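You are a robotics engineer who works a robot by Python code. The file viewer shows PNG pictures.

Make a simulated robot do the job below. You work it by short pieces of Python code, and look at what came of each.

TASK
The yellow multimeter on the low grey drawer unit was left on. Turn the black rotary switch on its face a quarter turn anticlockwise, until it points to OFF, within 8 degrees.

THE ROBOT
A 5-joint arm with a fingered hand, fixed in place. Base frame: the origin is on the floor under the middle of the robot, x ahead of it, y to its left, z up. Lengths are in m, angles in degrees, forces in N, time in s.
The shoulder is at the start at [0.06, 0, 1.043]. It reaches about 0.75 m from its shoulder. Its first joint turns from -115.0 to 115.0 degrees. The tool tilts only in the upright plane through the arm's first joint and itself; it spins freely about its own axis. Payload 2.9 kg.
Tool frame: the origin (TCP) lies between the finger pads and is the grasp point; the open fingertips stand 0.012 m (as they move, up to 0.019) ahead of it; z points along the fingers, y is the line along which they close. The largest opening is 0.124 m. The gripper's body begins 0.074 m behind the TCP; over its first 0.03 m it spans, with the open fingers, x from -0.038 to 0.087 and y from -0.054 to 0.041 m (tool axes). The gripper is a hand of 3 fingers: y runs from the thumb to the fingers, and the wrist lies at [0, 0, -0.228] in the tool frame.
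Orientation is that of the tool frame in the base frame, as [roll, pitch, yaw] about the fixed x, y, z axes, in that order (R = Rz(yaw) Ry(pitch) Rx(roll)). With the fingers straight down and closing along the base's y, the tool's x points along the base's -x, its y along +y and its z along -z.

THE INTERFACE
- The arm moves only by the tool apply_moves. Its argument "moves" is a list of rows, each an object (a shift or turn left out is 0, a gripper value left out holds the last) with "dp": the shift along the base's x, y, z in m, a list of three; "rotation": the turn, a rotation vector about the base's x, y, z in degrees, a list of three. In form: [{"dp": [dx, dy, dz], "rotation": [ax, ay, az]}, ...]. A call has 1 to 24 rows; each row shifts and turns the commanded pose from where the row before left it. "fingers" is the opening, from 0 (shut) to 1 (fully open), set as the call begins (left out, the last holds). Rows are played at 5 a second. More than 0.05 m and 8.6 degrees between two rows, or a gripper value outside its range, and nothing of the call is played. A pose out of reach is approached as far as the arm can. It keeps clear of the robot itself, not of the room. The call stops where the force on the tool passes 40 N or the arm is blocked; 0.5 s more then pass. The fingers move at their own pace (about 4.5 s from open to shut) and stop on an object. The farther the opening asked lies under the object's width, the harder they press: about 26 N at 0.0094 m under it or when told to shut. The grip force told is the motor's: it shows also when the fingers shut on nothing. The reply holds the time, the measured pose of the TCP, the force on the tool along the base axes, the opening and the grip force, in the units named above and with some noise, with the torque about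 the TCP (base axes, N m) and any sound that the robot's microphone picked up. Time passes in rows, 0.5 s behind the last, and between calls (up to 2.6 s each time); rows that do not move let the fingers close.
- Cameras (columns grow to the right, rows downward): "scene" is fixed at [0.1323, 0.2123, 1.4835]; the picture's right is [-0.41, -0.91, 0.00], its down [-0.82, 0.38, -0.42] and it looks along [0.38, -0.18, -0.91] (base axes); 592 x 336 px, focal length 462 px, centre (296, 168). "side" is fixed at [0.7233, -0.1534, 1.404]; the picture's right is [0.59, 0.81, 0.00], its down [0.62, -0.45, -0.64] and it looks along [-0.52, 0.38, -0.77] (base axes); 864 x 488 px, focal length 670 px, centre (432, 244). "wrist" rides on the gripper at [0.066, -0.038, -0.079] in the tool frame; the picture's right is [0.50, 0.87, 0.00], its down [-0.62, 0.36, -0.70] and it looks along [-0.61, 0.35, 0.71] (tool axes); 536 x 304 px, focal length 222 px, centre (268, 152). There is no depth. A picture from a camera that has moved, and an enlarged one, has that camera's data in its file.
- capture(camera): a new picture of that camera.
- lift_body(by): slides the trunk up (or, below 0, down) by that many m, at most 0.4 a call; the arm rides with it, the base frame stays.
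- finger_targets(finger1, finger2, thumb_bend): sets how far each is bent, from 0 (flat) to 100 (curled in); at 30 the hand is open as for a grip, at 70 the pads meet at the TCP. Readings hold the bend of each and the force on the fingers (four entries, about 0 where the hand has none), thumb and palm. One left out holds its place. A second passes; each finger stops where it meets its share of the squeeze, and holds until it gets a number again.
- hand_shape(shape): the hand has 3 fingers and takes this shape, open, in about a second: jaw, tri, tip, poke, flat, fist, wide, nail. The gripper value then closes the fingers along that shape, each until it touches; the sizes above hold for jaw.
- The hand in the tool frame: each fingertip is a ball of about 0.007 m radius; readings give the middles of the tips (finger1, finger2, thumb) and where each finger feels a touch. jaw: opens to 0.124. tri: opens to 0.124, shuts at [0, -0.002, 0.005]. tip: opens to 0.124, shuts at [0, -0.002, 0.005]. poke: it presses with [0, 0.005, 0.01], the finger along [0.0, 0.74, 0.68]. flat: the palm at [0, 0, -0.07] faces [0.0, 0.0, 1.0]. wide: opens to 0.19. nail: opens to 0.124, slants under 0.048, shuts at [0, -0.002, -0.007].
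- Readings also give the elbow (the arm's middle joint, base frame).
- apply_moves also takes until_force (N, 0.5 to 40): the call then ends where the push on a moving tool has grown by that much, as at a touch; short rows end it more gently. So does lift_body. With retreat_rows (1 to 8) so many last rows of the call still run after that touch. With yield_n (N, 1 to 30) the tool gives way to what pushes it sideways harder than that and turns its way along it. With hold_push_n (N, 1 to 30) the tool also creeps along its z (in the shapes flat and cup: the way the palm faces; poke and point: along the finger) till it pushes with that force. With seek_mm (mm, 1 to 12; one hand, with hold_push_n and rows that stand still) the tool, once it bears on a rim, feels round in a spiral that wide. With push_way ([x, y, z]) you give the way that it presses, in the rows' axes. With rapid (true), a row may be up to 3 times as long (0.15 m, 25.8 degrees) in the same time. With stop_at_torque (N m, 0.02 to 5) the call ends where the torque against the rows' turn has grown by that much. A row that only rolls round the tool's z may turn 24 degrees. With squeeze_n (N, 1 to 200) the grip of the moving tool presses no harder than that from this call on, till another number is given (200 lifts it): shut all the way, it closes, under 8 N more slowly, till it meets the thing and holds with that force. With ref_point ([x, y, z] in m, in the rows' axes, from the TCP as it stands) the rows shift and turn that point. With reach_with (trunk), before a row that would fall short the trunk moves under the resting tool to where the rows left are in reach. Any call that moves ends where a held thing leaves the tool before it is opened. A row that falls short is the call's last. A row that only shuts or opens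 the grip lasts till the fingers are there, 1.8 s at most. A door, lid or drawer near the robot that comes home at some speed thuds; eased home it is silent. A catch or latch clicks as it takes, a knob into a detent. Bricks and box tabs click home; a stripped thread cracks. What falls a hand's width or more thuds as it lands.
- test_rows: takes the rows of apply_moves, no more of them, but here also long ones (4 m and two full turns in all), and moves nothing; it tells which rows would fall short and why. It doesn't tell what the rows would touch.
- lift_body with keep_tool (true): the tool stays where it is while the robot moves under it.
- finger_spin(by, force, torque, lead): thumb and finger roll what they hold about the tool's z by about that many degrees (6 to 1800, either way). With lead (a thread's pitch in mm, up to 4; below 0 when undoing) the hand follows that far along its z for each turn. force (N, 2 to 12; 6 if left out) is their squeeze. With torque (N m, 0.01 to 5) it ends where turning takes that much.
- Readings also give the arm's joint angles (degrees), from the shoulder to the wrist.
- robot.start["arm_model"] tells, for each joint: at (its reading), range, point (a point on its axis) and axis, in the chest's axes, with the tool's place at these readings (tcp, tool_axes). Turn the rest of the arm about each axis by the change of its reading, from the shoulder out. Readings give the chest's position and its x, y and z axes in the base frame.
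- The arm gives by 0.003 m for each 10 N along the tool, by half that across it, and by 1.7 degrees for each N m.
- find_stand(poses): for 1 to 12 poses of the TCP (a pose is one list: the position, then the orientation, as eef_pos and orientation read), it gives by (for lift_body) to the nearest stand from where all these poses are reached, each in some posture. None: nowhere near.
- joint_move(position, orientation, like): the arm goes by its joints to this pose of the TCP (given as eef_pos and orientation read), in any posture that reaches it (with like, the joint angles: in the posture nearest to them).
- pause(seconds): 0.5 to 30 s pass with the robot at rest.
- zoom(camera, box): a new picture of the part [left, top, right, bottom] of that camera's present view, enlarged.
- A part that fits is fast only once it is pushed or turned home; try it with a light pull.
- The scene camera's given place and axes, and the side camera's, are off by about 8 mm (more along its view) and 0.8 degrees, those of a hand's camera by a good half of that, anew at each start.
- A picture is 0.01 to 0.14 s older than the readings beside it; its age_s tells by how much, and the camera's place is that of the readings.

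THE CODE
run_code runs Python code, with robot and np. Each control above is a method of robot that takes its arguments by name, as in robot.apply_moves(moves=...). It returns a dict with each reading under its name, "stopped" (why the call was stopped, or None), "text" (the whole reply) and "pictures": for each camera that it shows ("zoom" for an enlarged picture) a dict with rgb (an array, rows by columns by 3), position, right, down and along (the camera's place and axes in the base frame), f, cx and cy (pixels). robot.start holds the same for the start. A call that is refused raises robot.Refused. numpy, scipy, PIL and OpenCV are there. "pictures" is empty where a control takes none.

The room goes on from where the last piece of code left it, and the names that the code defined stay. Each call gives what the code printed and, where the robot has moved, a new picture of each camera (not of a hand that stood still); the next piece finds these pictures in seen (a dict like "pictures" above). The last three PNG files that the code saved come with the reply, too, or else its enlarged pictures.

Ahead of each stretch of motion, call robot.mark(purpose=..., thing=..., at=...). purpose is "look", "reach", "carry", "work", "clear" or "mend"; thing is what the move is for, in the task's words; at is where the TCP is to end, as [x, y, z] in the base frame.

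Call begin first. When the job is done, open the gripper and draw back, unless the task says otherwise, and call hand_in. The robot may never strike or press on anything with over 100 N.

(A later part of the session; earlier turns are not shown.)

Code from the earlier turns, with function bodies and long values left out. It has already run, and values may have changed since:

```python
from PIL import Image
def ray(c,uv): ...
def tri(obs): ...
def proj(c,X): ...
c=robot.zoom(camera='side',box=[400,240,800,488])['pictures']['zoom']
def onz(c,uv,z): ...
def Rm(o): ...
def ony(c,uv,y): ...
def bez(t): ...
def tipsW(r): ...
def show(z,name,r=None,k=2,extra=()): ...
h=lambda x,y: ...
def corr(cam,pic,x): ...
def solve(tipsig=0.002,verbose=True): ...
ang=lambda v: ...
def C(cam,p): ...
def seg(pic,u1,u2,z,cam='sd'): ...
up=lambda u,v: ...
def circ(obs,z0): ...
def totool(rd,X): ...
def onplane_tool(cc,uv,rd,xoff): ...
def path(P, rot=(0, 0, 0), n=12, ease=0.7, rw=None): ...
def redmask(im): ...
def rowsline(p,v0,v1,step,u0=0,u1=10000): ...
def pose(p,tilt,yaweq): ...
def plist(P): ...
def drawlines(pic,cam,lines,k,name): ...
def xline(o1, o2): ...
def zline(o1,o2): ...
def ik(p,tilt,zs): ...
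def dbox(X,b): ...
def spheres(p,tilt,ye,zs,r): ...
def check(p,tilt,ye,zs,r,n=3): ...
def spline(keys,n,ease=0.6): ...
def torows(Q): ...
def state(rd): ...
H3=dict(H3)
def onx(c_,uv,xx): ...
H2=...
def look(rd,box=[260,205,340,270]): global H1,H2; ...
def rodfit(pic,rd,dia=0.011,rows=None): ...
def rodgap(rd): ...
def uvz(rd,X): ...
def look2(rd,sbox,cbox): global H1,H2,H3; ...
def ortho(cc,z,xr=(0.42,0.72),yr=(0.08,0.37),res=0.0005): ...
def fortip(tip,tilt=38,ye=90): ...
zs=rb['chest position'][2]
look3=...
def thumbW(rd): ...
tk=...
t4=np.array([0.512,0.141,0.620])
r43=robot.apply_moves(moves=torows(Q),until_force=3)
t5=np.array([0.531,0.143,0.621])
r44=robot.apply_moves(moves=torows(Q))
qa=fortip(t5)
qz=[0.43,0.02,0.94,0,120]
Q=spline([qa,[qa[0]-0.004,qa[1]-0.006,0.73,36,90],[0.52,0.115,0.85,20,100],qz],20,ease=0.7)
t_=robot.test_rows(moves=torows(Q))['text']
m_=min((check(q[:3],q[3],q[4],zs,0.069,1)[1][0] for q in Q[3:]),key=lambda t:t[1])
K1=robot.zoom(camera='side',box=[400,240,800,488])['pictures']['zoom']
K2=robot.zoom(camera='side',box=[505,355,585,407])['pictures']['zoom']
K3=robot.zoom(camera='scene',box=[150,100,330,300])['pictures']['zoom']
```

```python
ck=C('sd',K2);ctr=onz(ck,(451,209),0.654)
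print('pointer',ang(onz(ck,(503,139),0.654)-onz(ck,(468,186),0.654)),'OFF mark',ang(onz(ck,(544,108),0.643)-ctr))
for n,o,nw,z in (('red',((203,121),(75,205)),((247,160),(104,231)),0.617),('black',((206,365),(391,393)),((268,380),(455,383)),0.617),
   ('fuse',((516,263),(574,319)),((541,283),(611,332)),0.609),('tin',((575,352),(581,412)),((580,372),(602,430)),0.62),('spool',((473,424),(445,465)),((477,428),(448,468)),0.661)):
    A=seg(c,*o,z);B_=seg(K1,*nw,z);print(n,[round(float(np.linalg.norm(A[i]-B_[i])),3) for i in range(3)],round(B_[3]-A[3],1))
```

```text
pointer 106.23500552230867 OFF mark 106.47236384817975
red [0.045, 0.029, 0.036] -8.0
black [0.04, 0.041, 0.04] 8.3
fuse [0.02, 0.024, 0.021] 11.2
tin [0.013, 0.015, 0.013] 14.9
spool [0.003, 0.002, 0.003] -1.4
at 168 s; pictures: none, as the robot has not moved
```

Request:
hand_in()

```text
Handed in.
```

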